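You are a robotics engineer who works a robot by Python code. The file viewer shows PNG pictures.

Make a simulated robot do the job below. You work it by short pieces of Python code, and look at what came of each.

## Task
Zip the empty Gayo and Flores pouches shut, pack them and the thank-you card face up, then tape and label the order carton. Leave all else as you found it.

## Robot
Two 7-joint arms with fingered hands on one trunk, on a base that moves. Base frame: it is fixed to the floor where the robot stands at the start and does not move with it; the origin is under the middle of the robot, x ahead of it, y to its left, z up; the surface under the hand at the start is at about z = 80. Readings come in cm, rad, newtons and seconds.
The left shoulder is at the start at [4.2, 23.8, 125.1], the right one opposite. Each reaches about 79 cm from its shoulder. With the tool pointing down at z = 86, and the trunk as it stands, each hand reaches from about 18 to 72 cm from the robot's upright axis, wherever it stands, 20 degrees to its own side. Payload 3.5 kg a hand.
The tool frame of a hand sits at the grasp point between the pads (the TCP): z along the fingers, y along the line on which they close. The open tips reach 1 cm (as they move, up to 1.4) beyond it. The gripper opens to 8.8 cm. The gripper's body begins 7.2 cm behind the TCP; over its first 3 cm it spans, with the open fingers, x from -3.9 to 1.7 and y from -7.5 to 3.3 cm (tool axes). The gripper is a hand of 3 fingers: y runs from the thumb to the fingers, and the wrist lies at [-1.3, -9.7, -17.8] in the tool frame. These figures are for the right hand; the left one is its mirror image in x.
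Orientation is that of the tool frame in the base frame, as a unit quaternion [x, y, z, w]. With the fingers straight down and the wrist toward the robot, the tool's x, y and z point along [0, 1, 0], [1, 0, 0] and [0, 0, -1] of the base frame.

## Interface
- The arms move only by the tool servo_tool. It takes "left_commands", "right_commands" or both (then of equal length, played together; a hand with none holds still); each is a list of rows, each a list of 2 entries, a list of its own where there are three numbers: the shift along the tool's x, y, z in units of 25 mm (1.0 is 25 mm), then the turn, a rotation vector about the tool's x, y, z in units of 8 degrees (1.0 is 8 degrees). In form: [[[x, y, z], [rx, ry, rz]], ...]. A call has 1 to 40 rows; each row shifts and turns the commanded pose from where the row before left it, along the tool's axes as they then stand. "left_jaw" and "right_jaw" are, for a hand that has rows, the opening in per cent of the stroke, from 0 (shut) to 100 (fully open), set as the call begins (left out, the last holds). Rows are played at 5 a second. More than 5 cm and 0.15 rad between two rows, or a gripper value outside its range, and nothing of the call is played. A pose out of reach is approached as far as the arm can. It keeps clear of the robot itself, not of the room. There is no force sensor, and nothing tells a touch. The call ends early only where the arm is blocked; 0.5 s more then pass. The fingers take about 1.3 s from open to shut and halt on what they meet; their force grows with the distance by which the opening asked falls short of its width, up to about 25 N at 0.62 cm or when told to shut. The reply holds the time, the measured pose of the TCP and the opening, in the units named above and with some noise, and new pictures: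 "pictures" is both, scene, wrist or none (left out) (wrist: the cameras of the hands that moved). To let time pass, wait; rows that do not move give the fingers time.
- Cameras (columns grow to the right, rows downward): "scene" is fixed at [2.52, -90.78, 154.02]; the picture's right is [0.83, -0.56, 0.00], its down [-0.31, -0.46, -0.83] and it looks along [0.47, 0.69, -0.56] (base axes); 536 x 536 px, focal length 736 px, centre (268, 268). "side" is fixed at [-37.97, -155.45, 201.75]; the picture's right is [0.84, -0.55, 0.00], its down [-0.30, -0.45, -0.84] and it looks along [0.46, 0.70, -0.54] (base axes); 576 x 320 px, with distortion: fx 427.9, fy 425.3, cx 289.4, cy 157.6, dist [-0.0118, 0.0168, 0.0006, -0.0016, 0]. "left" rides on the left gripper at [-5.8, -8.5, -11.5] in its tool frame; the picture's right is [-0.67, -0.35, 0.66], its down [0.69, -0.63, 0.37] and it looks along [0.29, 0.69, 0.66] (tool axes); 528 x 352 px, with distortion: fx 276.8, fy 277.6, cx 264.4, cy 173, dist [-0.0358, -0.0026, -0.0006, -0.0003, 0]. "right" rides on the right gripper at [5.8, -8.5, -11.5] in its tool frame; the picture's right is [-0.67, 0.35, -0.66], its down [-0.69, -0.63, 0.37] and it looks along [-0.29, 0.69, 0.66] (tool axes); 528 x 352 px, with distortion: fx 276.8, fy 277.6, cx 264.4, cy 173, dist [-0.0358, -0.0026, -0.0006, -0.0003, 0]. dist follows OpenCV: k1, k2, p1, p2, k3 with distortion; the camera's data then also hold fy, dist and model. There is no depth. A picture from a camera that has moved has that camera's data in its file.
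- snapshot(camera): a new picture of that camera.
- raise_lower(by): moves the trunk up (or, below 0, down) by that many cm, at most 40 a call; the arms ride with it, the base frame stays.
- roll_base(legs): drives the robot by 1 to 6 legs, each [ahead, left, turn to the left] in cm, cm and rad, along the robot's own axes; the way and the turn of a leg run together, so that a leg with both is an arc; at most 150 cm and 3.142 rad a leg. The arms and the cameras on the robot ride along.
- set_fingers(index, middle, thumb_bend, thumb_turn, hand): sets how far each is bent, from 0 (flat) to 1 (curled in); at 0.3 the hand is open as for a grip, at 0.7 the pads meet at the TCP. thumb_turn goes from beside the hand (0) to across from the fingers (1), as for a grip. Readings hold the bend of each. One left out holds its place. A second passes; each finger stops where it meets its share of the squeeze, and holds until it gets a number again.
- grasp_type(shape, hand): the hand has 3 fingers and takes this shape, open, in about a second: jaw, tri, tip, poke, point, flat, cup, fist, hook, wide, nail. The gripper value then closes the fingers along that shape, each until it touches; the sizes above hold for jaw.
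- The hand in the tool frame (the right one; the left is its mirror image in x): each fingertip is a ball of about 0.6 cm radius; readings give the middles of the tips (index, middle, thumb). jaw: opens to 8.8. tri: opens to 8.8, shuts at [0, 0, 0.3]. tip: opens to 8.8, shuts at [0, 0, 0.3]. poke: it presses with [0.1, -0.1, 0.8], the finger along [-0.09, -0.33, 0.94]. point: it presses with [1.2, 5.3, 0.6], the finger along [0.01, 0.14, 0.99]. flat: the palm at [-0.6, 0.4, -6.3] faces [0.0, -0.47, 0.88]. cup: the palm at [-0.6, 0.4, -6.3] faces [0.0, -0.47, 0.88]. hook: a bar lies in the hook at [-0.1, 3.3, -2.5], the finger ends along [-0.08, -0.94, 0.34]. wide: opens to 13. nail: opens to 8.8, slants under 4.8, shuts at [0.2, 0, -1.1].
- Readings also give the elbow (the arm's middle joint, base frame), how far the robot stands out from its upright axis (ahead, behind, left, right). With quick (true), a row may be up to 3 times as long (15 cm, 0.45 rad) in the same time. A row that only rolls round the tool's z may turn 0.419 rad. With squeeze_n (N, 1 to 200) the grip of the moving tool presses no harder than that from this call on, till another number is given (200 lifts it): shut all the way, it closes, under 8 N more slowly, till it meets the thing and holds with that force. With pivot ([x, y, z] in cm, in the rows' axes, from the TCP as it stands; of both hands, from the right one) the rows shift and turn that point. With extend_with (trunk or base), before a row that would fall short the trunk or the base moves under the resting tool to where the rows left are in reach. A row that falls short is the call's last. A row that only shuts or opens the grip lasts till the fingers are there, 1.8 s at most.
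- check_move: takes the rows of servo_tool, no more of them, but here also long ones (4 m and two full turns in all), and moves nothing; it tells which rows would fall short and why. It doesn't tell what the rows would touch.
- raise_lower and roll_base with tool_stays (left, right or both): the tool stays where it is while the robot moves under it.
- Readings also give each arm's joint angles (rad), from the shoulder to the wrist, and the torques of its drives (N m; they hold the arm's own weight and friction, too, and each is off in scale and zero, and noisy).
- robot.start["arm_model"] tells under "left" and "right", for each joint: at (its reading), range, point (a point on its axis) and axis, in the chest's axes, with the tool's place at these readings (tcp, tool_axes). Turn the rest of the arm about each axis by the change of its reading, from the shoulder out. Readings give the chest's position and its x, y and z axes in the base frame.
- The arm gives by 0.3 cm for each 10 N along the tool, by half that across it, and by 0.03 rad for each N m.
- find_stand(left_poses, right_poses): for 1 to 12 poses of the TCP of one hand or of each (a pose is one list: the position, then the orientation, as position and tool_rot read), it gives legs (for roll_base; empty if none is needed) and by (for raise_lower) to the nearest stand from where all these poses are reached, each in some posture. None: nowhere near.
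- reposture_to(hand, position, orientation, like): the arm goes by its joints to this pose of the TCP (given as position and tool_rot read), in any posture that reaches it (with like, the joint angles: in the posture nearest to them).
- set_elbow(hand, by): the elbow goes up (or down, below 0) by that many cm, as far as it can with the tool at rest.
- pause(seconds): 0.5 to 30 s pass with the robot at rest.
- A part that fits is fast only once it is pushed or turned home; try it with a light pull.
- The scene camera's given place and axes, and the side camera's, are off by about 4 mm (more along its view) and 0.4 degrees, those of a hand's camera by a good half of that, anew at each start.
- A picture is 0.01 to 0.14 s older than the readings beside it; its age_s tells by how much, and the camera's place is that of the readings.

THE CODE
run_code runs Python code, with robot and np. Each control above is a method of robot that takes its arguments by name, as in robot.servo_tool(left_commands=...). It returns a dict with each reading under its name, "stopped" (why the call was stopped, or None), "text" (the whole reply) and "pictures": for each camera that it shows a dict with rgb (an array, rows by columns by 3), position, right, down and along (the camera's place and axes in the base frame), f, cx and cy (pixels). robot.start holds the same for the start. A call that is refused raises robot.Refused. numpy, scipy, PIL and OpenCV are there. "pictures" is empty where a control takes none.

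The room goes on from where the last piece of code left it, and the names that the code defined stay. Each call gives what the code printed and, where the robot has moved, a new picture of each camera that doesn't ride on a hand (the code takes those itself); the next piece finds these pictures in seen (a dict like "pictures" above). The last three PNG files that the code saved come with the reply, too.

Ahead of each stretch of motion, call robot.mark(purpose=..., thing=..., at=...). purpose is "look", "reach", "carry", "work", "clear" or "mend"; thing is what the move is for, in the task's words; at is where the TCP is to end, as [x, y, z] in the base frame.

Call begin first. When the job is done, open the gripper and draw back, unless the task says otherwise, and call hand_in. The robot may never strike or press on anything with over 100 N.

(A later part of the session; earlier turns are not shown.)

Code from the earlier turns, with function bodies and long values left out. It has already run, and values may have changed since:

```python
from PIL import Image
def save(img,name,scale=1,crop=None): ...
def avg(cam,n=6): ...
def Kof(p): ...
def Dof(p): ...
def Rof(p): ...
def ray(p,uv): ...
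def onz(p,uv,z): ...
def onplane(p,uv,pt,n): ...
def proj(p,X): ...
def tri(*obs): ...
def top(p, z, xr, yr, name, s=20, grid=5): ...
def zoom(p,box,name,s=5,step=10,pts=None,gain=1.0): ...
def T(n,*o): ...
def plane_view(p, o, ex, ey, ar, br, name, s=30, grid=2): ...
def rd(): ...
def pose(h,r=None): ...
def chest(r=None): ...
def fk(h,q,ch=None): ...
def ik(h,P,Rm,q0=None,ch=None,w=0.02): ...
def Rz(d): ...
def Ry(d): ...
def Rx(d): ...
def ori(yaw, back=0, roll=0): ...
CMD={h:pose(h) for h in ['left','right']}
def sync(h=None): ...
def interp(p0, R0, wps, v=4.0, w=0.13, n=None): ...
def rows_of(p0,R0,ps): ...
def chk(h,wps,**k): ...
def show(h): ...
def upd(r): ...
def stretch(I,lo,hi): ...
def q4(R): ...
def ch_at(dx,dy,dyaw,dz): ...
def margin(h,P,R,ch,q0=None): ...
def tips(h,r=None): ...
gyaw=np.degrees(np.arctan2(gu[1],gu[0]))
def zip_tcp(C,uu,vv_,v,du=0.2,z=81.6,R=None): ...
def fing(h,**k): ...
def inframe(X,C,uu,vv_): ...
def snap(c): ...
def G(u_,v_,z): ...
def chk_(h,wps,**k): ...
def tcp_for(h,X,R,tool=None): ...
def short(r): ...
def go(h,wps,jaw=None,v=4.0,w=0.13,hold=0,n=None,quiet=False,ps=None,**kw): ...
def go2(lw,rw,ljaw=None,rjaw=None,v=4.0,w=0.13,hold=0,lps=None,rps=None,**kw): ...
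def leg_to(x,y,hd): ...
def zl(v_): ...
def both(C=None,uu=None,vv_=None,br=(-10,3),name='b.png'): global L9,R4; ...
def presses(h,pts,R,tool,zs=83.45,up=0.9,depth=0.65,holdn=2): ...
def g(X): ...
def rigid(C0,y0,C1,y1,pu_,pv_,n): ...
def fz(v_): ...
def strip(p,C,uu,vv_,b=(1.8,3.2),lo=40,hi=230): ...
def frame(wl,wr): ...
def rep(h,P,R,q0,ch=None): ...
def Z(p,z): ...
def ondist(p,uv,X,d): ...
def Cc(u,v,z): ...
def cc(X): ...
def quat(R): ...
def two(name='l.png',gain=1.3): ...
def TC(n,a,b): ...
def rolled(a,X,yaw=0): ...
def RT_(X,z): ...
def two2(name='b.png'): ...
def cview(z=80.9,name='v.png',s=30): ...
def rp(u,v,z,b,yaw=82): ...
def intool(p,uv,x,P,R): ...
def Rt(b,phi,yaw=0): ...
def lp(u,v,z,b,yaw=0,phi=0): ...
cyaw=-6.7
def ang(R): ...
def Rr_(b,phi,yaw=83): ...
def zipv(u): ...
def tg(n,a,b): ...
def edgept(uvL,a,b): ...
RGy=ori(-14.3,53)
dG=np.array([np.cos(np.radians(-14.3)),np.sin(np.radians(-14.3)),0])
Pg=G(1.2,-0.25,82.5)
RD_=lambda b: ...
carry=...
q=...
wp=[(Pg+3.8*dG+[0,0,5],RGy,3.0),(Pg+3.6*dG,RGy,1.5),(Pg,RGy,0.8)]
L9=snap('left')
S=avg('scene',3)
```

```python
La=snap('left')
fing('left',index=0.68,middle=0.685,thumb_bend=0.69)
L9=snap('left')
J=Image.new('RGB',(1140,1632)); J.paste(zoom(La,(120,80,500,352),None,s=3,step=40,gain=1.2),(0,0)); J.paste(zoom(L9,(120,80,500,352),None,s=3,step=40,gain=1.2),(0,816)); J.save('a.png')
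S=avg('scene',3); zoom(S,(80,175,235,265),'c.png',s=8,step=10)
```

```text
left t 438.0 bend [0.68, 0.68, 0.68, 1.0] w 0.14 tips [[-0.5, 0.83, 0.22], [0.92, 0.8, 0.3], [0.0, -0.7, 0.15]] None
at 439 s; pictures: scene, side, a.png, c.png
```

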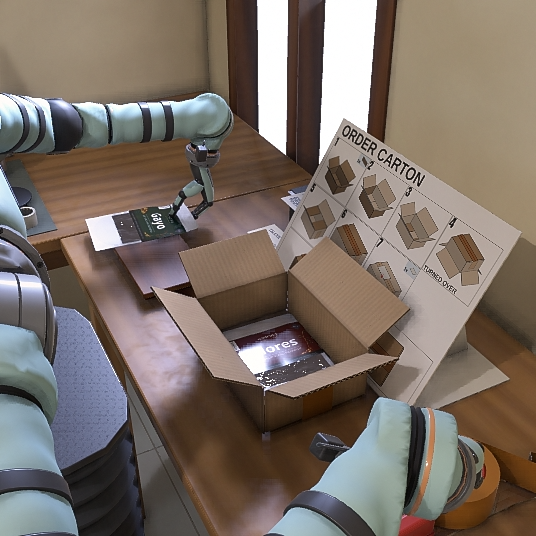

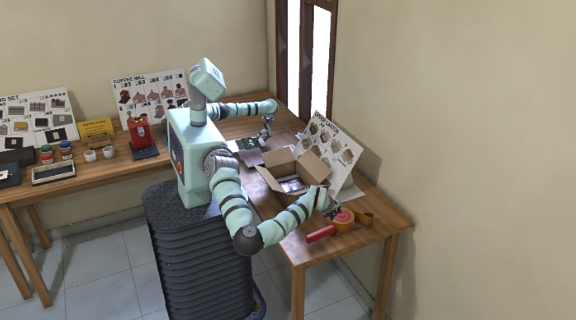

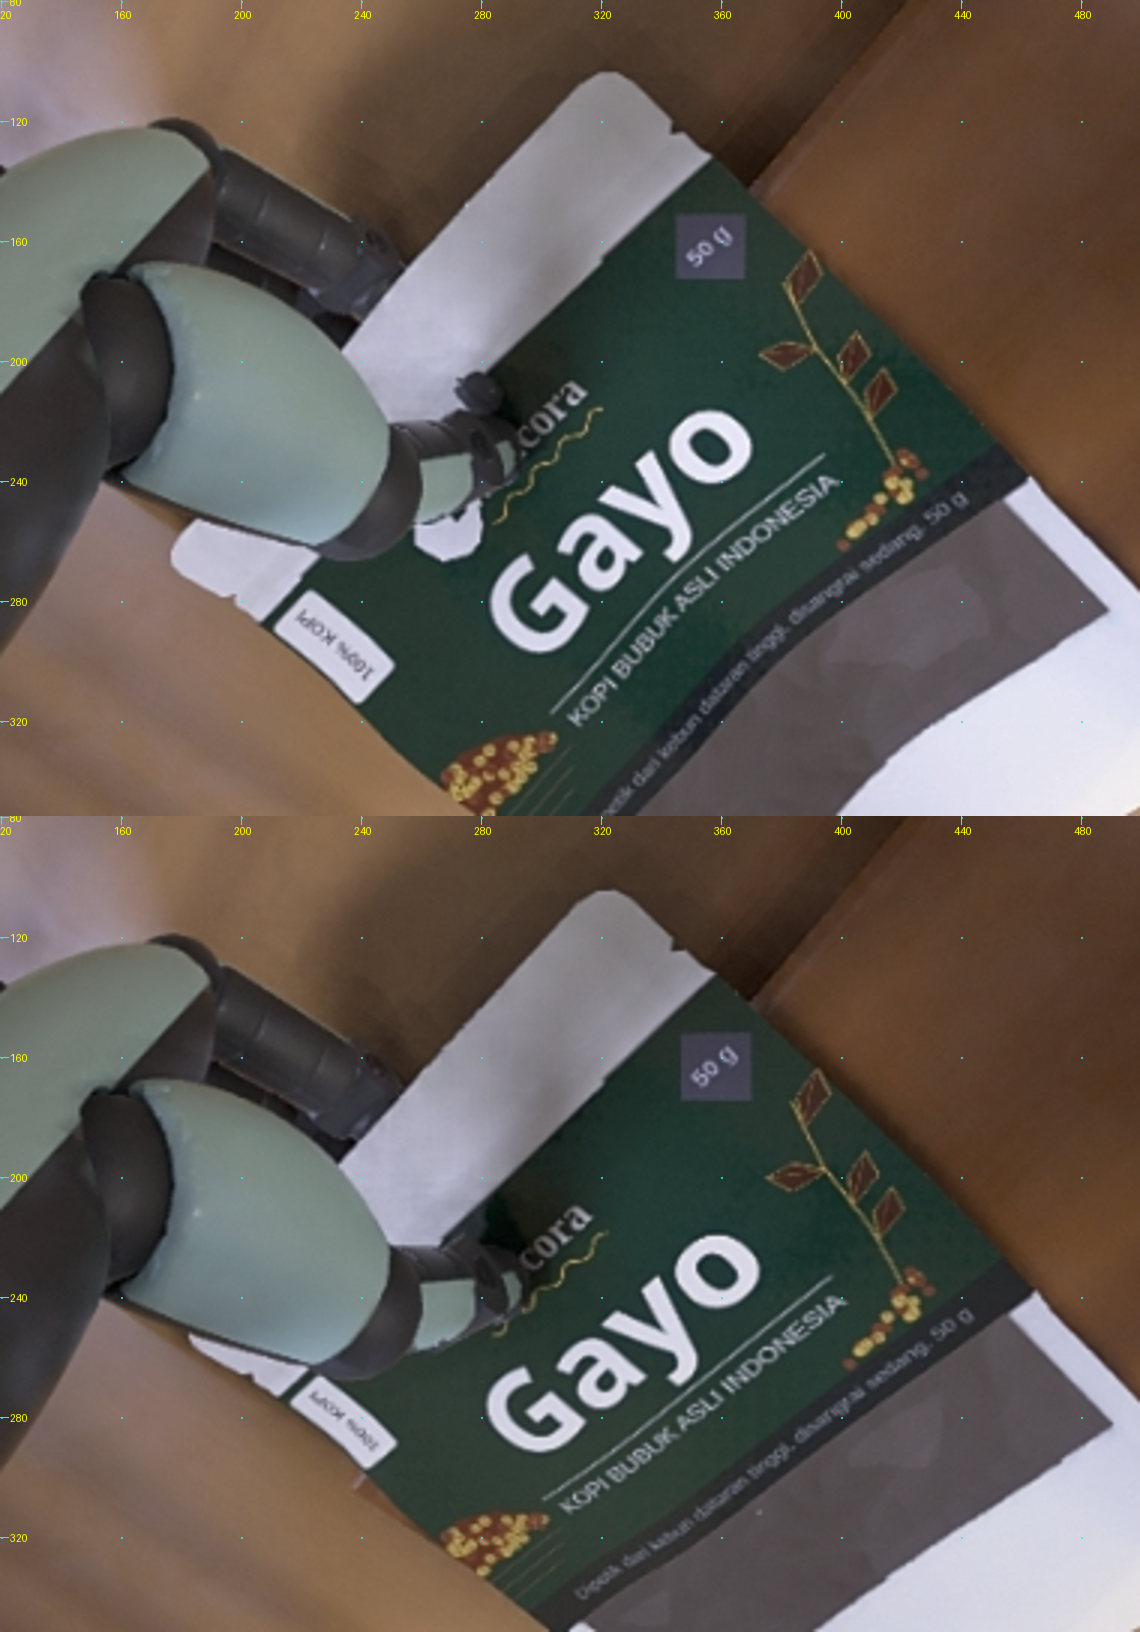

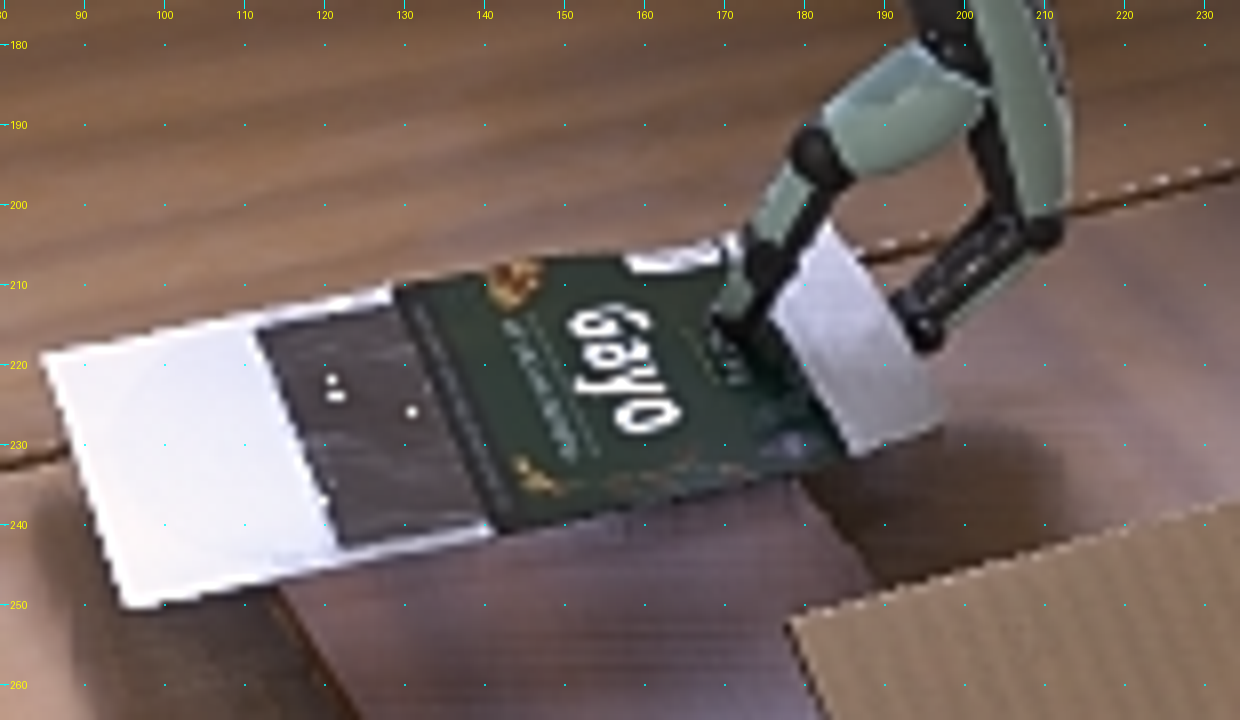

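```python
P1=CMD['left'][0].copy()
robot.mark(purpose='carry',thing='Gayo pouch',at=list(map(float,Cc(0,-6,87))))
go('left',[(P1+[0,0,4]-0.6*dG,ori(-14.3,57),1.3),(P1+[0,0,9]-2.8*dG,ori(-14.3,62),1.6),(P1+[0,0,13]-5.5*dG,ori(-14.3,65),1.8)])
L9=snap('left'); zoom(L9,(120,80,500,352),'a.png',s=3,step=40,gain=1.2)
S=avg('scene',3); zoom(S,(70,110,235,265),'c.png',s=7,step=10)
```

```text
left t 442.2 pos [52.38 23.58 96.35] err [ 0.04  0.16 -0.05] rot err deg [0.03 0.02 0.12] w 0.14 bend [0.68, 0.68, 0.68, 1.0] tips [[-0.5, 0.83, 0.22], [0.92, 0.8, 0.3], [0.0, -0.7, 0.15]] 
  q [1.019, 1.316, -0.981, 1.326, 2.571, -2.489, 1.089] tq [10.86, 8.72, 4.96, 0.12, 0.08, -0.11, 0.04] elbow [36.77, 29.03, 116.81] stopped None
at 442 s; pictures: scene, side, a.png, c.png
```

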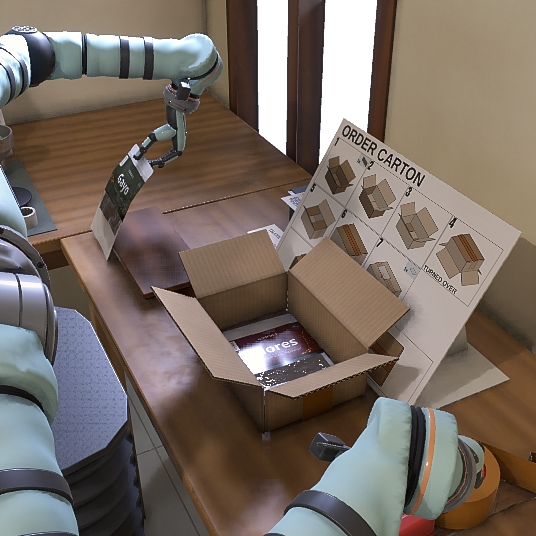

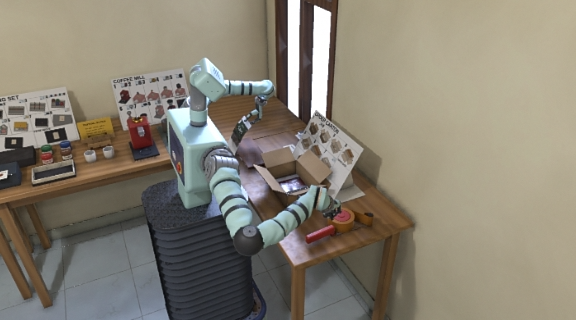

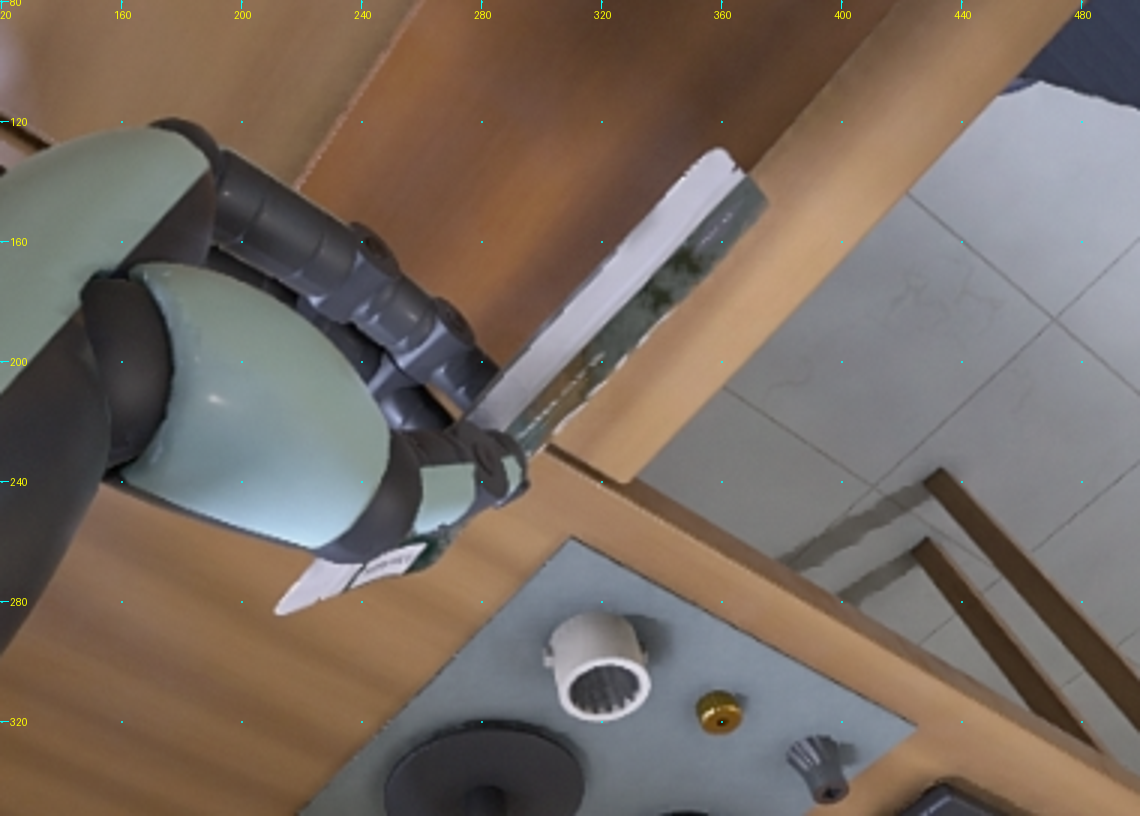

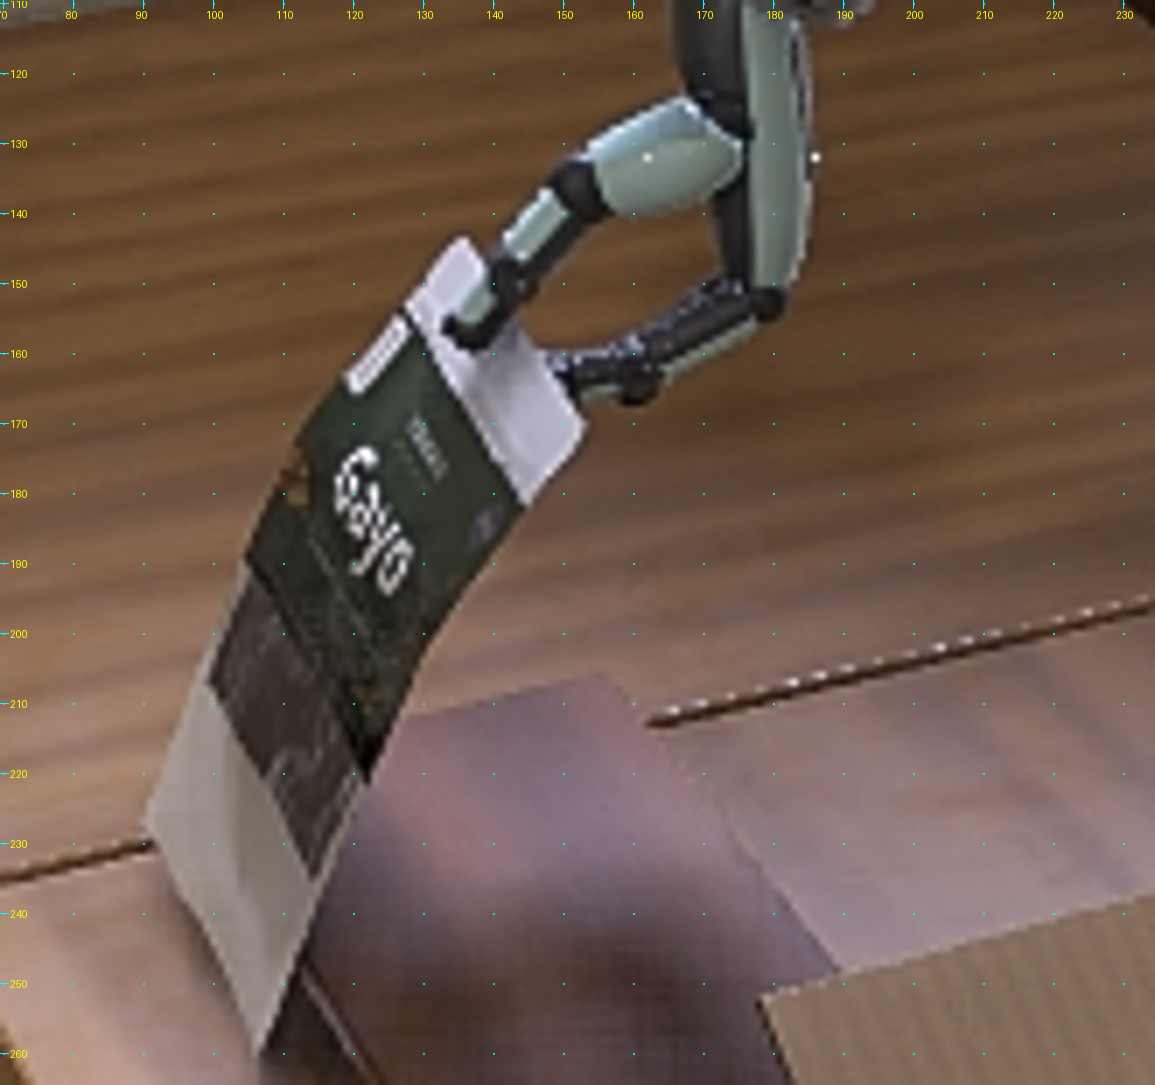

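```python
S=avg('scene',3); zoom(S,(70,110,235,275),'c.png',s=7,step=10,pts=tips('left')-[0,0,0.6])
Sd=avg('side',4); zoom(Sd,(215,85,285,160),'b.png',s=12,step=10,pts=tips('left'))
n_=np.cross(dG,[0,0,1]); P_=pose('left')[0]
for nm,uv,off in [('BR',(106.5,260.5),6.15),('BL',(90,227.5),-6.15),('TR',(153.5,170),6.15),('TL',(135.5,143),-6.15),('label TR',(144.5,181.5),6.15),('band R',(122,221),6.15)]:
    X=onplane(S,uv,P_+n_*off,n_); print(nm,np.round(X,1),'along',np.round((X-P_)@dG,2),'dz',np.round(X[2]+0.65-P_[2],2), 'g',np.round(g(X),1))
```

```text
BR [42.1 19.9 79.3] along -9.05 dz -16.36 g [-14.7  -4.   79.3]
BL [44.1 32.  79.8] along -10.12 dz -15.93 g [-13.9   8.3  79.8]
TR [52.1 17.3 96.1] along 1.25 dz 0.38 g [-4.5 -5.5 96.1]
TL [54.5 29.4 96.1] along 0.58 dz 0.41 g [-3.4  6.8 96.1]
label TR [50.3 17.8 94.1] along -0.54 dz -1.57 g [-6.2 -5.2 94.1]
band R [45.7 18.9 87. ] along -5.32 dz -8.68 g [-11.   -4.5  87. ]
at 442 s; pictures: c.png, b.png
```

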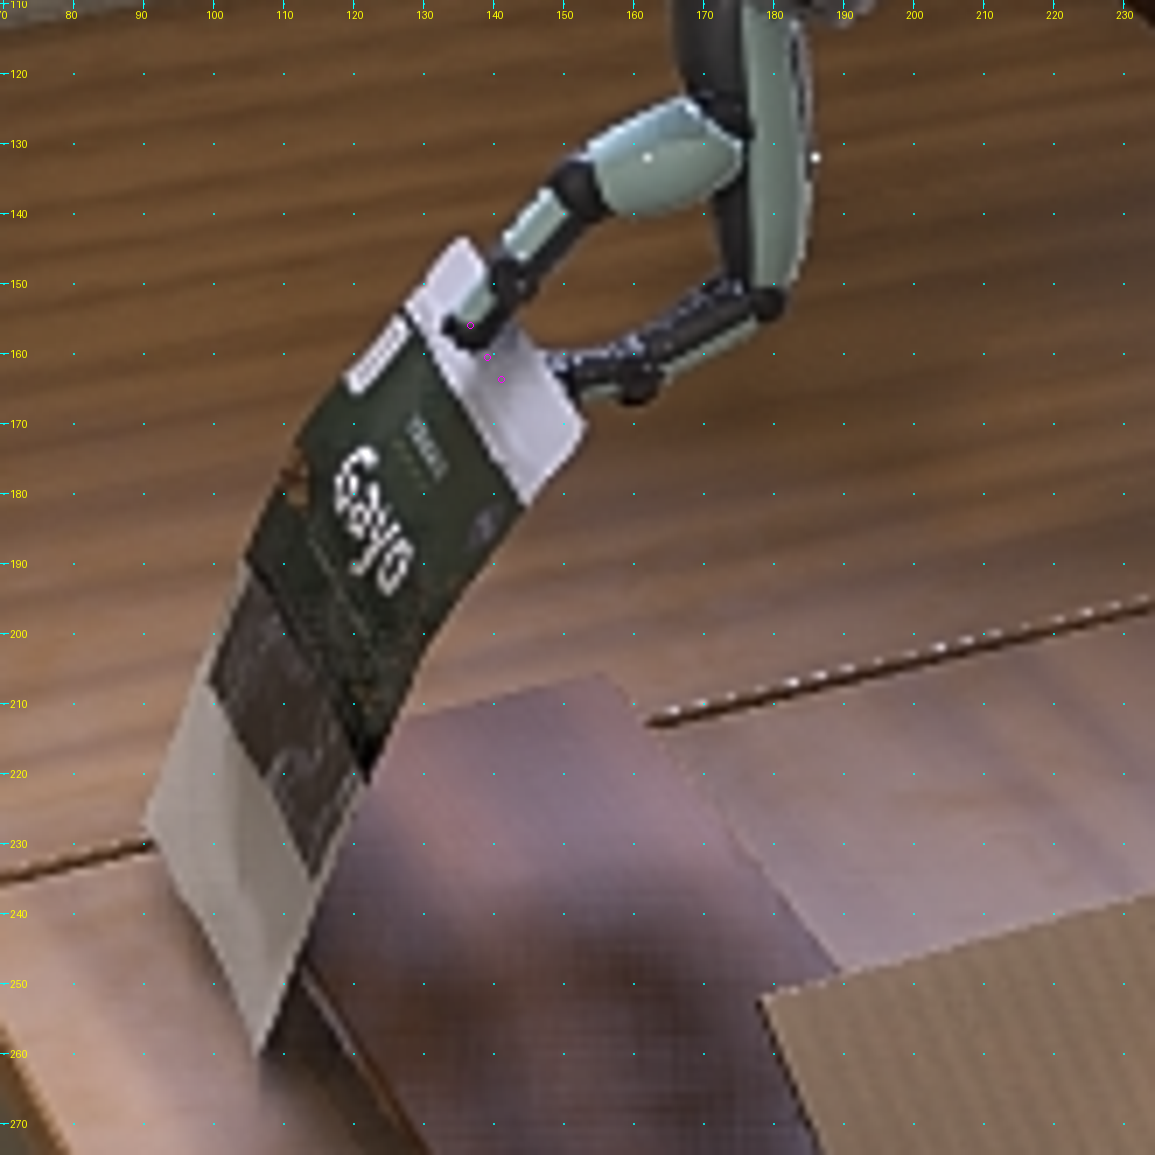

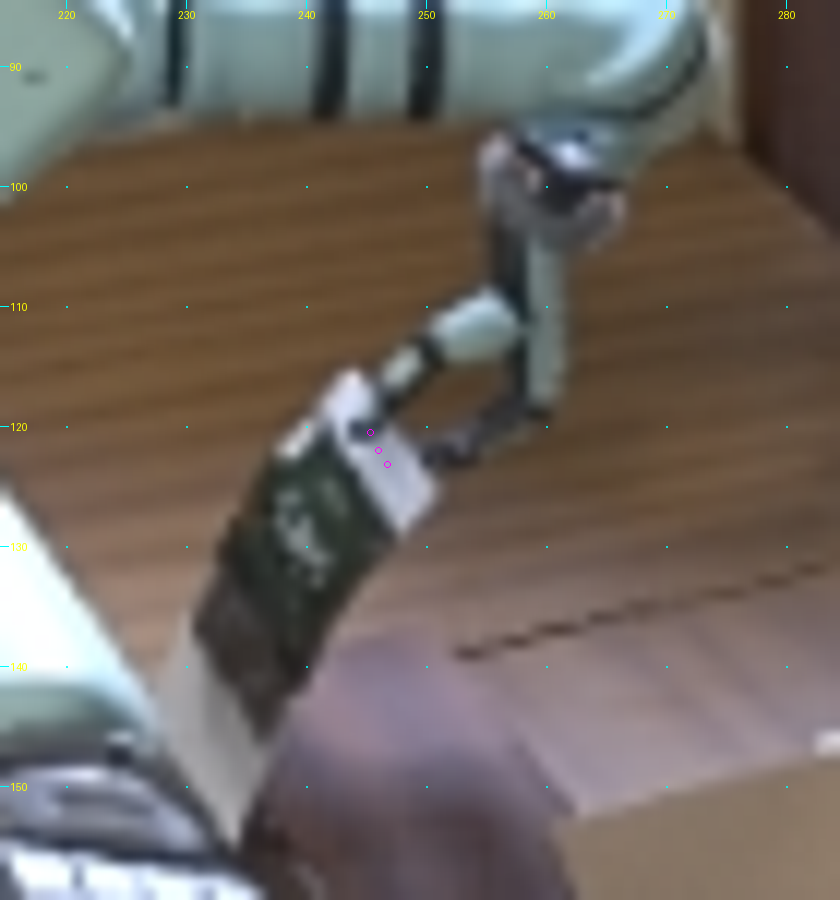

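```python
P2,R2_=CMD['left']
robot.mark(purpose='mend',thing='Gayo pouch',at=list(map(float,P2-0.9*dG-[0,0,1.05])))
go('left',[(P2-0.9*dG-[0,0,1.05],R2_,0.5)],quiet=True)
Sa=snap('scene')
fing('left',index=0.692,middle=0.694,thumb_bend=0.697)
Sb=snap('scene'); La=snap('left')
robot.mark(purpose='carry',thing='Gayo pouch',at=list(map(float,Cc(0,-6,87))))
go('left',[(P2-1.5*dG+[0,0,3.5],R2_,1.5)])
S=snap('scene'); L9=snap('left')
J=Image.new('RGB',(1500,950))
for i,p in enumerate([Sa,Sb,S]): J.paste(zoom(p,(80,85,180,275),None,s=5,step=10),(500*i,0))
J.save('c.png')
J=Image.new('RGB',(1500,750)); J.paste(zoom(La,(170,80,420,330),None,s=3,step=40,gain=1.2),(0,0)); J.paste(zoom(L9,(170,80,420,330),None,s=3,step=40,gain=1.2),(750,0)); J.save('a.png')
```

```text
left t 444.2 bend [0.69, 0.69, 0.68, 1.0] w 0.07 tips [[-0.4, 0.75, 0.31], [0.89, 0.78, 0.29], [0.0, -0.7, 0.15]] None
left t 445.7 pos [50.87 23.97 99.87] err [-0.02  0.17 -0.03] rot err deg [ 0.12 -0.1   0.15] w 0.07 bend [0.69, 0.69, 0.68, 1.0] tips [[-0.4, 0.75, 0.31], [0.89, 0.78, 0.29], [0.0, -0.7, 0.15]] 
  q [1.11, 1.426, -1.08, 1.424, 2.674, -2.485, 1.114] tq [10.35, 8.42, 4.97, -0.52, 0.08, -0.09, 0.01] elbow [35.0, 29.99, 119.94] stopped None
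at 446 s; pictures: scene, side, c.png, a.png
```

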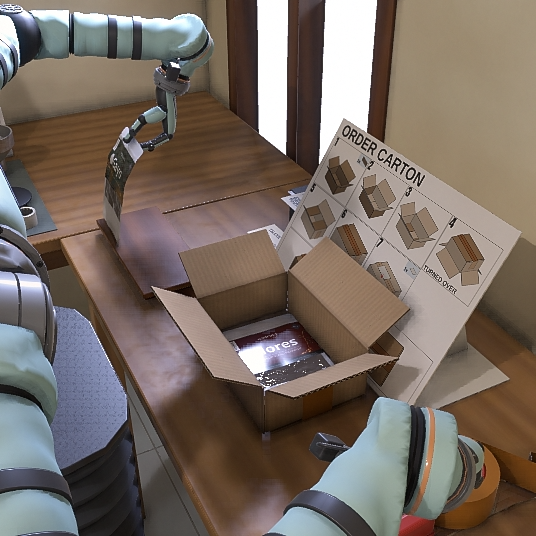

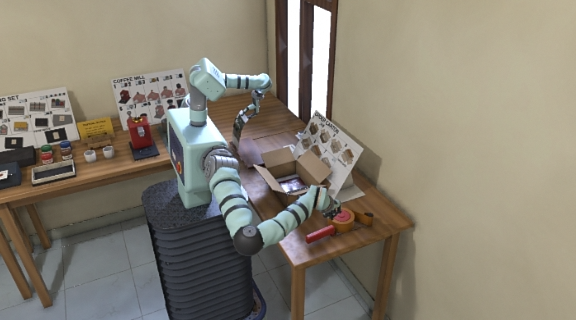

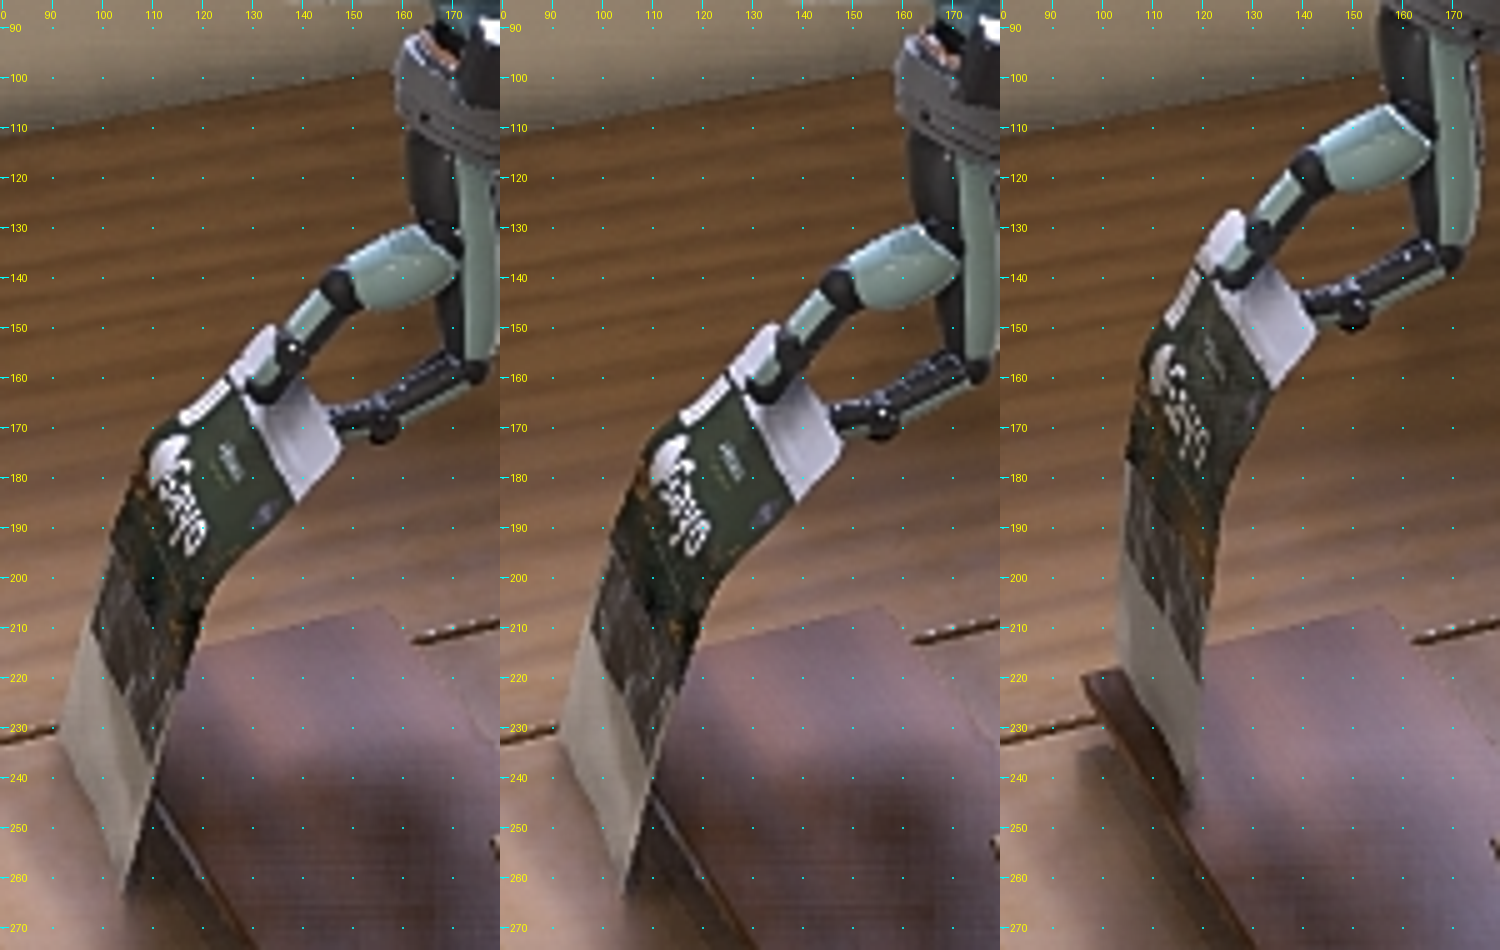

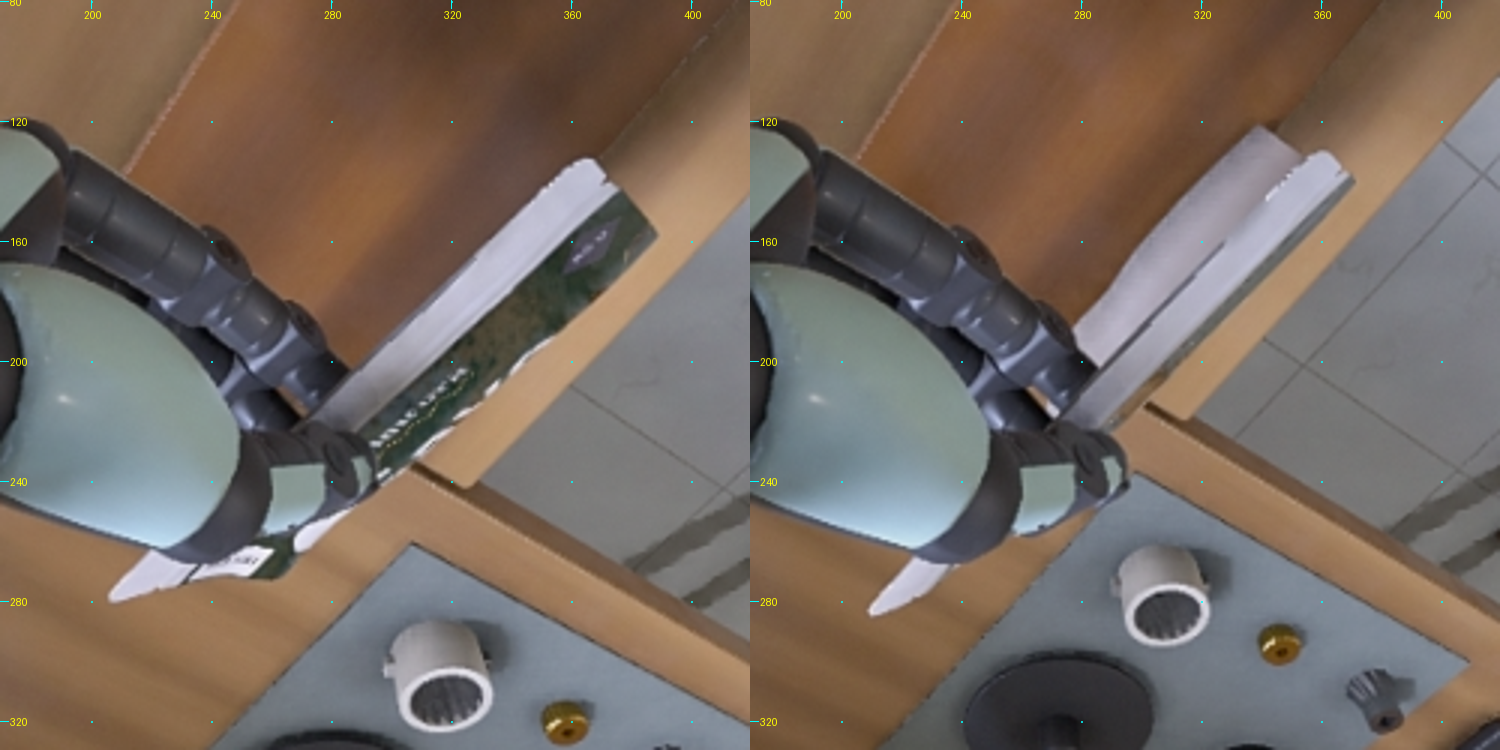

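```python
fing('left',thumb_bend=0.708)
La=snap('left'); Sa=snap('scene')
P3,R3_=CMD['left']
go('left',[(P3+[0,-1.0,4.5],ori(-18,65),1.5)],hold=2)
S=snap('scene'); L9=snap('left')
J=Image.new('RGB',(1000,1050))
for i,p in enumerate([Sa,S]): J.paste(zoom(p,(80,65,180,275),None,s=5,step=10),(500*i,0))
J.save('c.png')
J=Image.new('RGB',(1500,750)); J.paste(zoom(La,(170,80,420,330),None,s=3,step=40,gain=1.2),(0,0)); J.paste(zoom(L9,(170,80,420,330),None,s=3,step=40,gain=1.2),(750,0)); J.save('a.png')
```

```text
left t 449.2 bend [0.69, 0.69, 0.69, 1.0] w 0.0 tips [[-0.4, 0.75, 0.31], [0.89, 0.78, 0.29], [0.0, -0.7, 0.15]] None
left t 451.0 pos [ 50.97  22.89 104.35] err [ 0.08  0.09 -0.05] rot err deg [0.13 0.02 0.17] w 0.0 bend [0.69, 0.69, 0.69, 1.0] tips [[-0.4, 0.75, 0.31], [0.89, 0.78, 0.29], [0.0, -0.7, 0.15]] 
  q [1.342, 1.473, -1.281, 1.473, 2.796, -2.529, 1.127] tq [9.68, 6.14, 5.34, -0.74, -0.03, -0.06, -0.01] elbow [35.53, 29.68, 123.84] stopped None
at 451 s; pictures: scene, side, c.png, a.png
```

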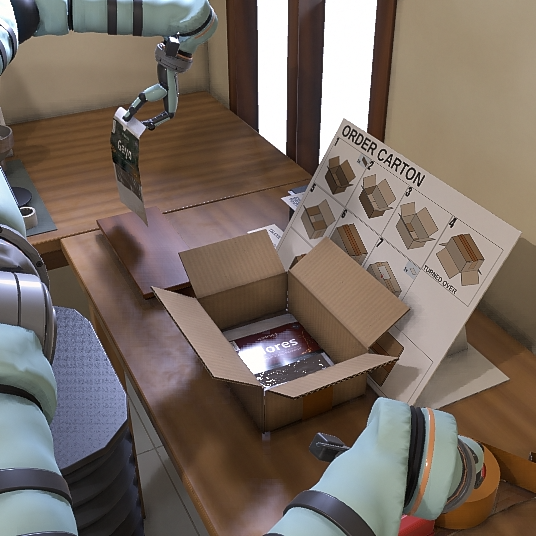

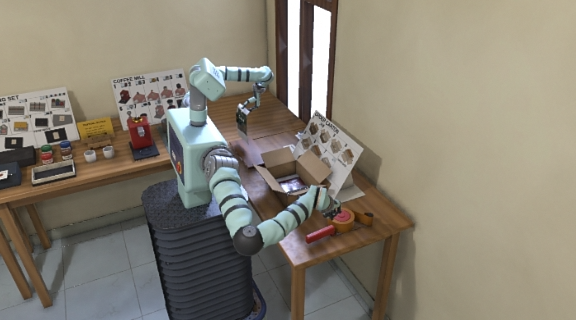

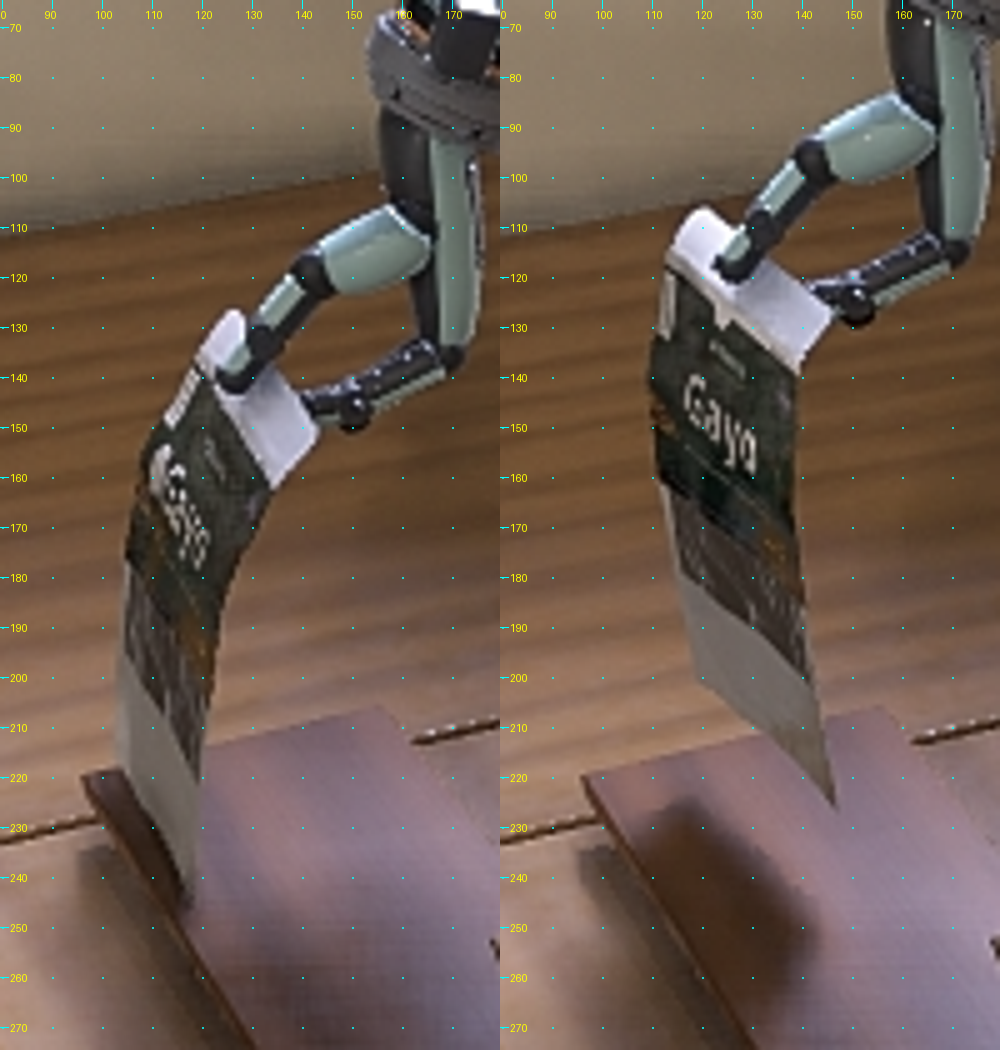

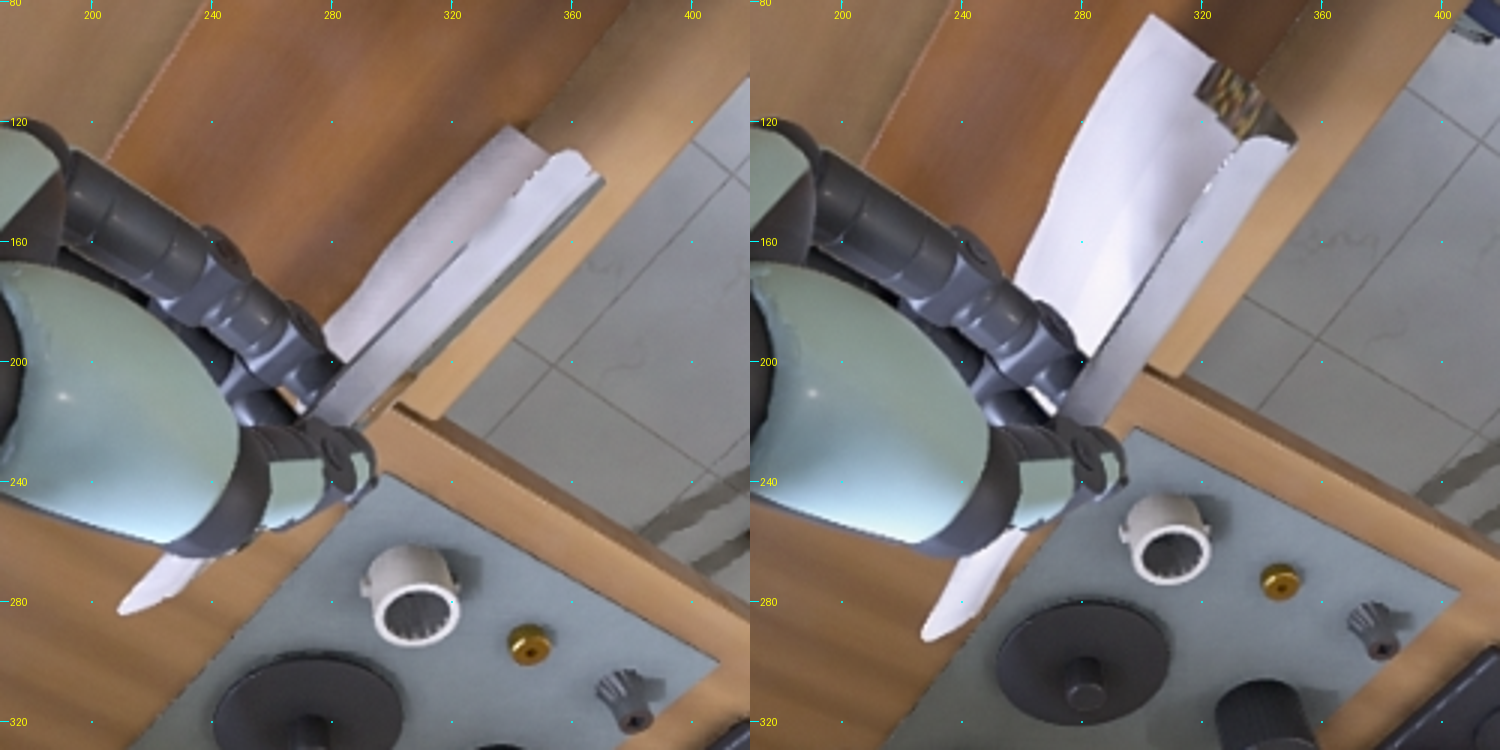

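```python
RC=lambda b,dy=-5: ori(cyaw-90+dy,b)
wp=[(np.array([52.5,13,105.5]),ori(-58,58),2.5),(Cc(0.3,24,106),RC(56),2.2),(Cc(0.3,17,106),RC(56),2.2),(Cc(0.3,10,103.2),RC(56),2.0),(Cc(0.3,4,99),RC(54),2.0),(Cc(0.3,-1,94.7),RC(50),1.8),(Cc(0.3,-5,91.3),RC(43),1.5),(Cc(0.3,-7.5,89.7),RC(38),1.2)]
t_=chk_('left',wp); print(t_)
if t_.startswith('every'):
    go('left',wp)
    L9=snap('left'); S=avg('scene',2)
    zoom(L9,(0,0,528,352),'a.png',s=2,step=40,gain=1.3); zoom(S,(150,200,420,440),'c.png',s=4,step=20,gain=1.2)
```

```text
every row is in reach
left t 461.9 pos [ 50.46 -29.63  89.58] err [ 0.02  0.16 -0.12] rot err deg [ 0.23 -0.27  0.08] w 0.05 bend [0.68, 0.69, 0.69, 1.0] tips [[-0.47, 0.69, 0.43], [0.89, 0.78, 0.29], [0.05, -0.71, 0.2]] 
  q [1.358, 0.094, -1.119, 1.206, 1.817, -2.012, 0.328] tq [12.65, 2.22, 4.63, 2.2, 0.03, 0.02, 0.01] elbow [44.15, -5.07, 109.34] stopped None
at 462 s; pictures: scene, side, a.png, c.png
```

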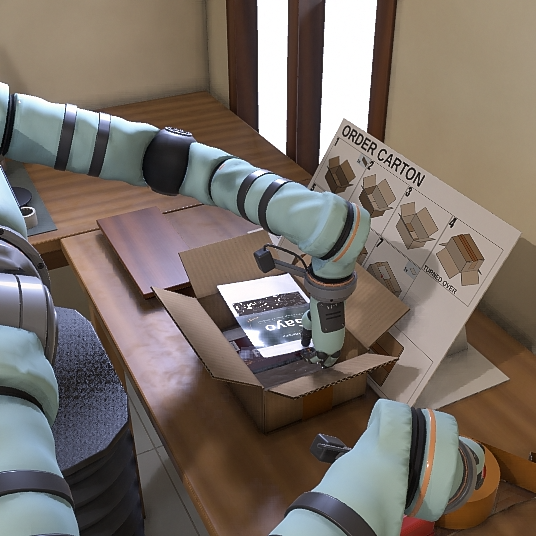

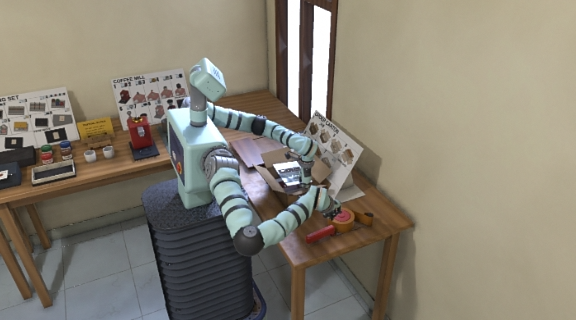

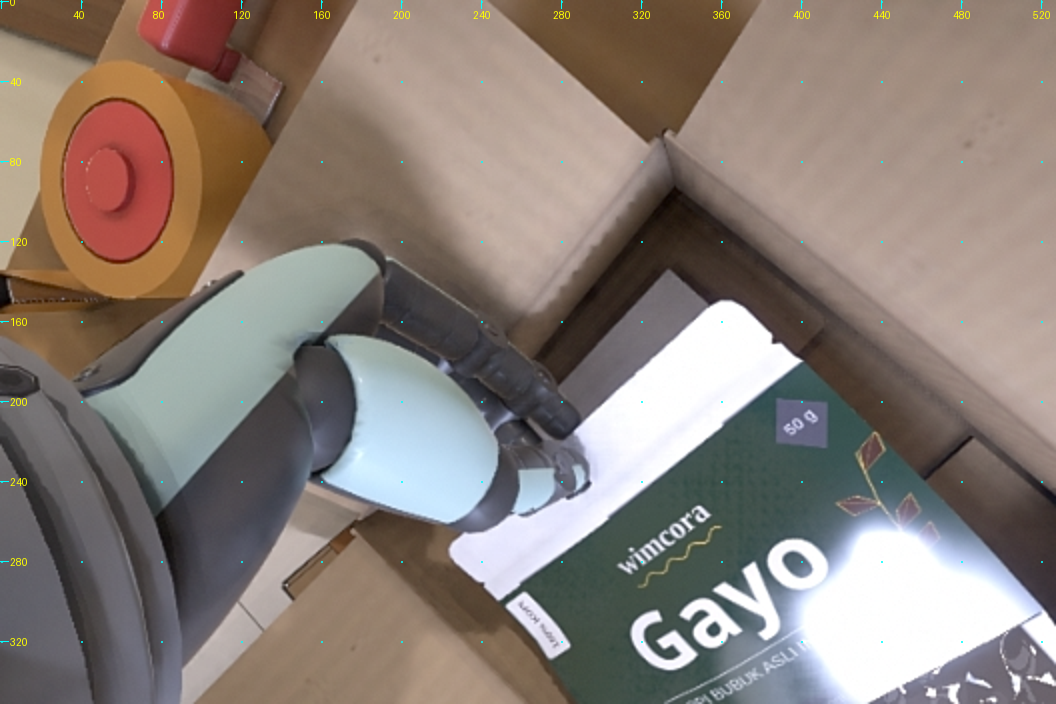

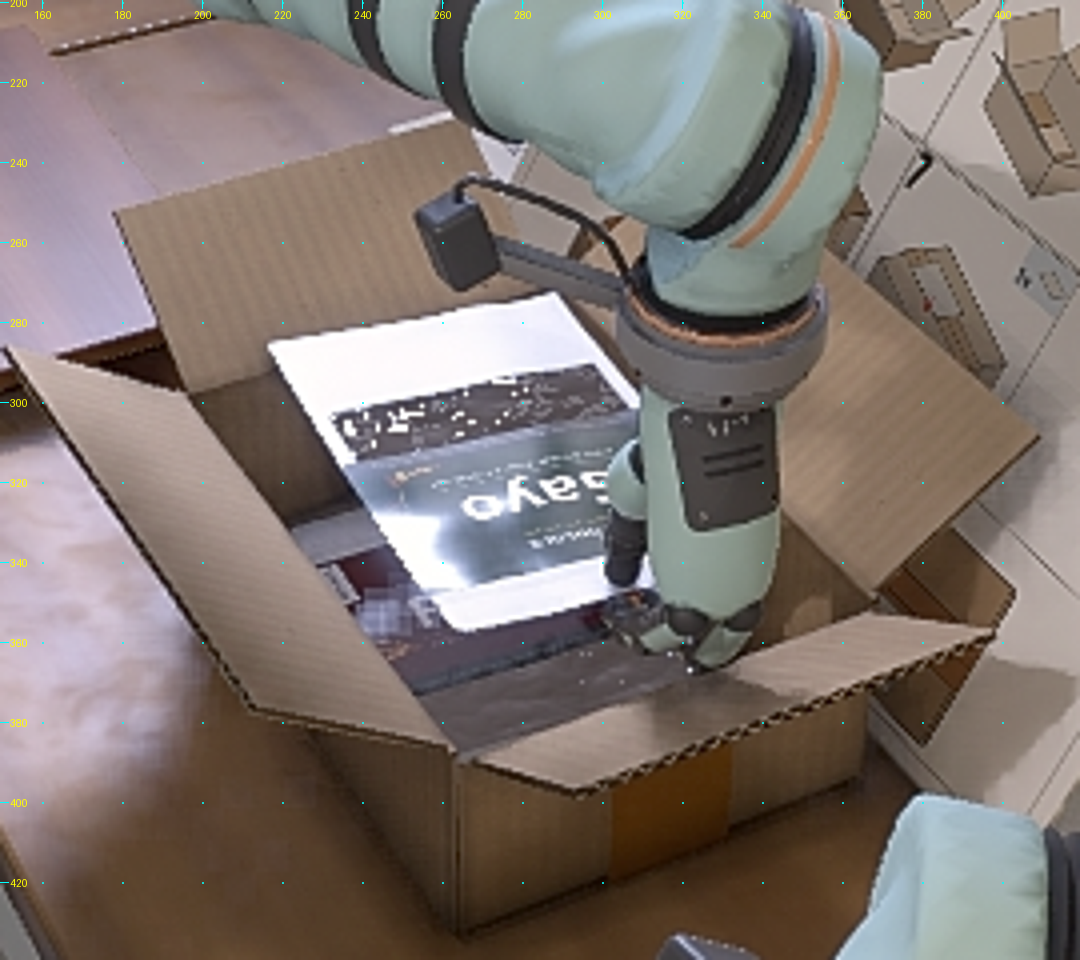

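```python
L9=snap('left'); S=avg('scene',2)
zoom(L9,(0,0,528,352),'a.png',s=2,step=40,gain=1.3); zoom(S,(150,200,420,440),'c.png',s=4,step=20,gain=1.2)
```

```text
at 463 s; pictures: a.png, c.png
```

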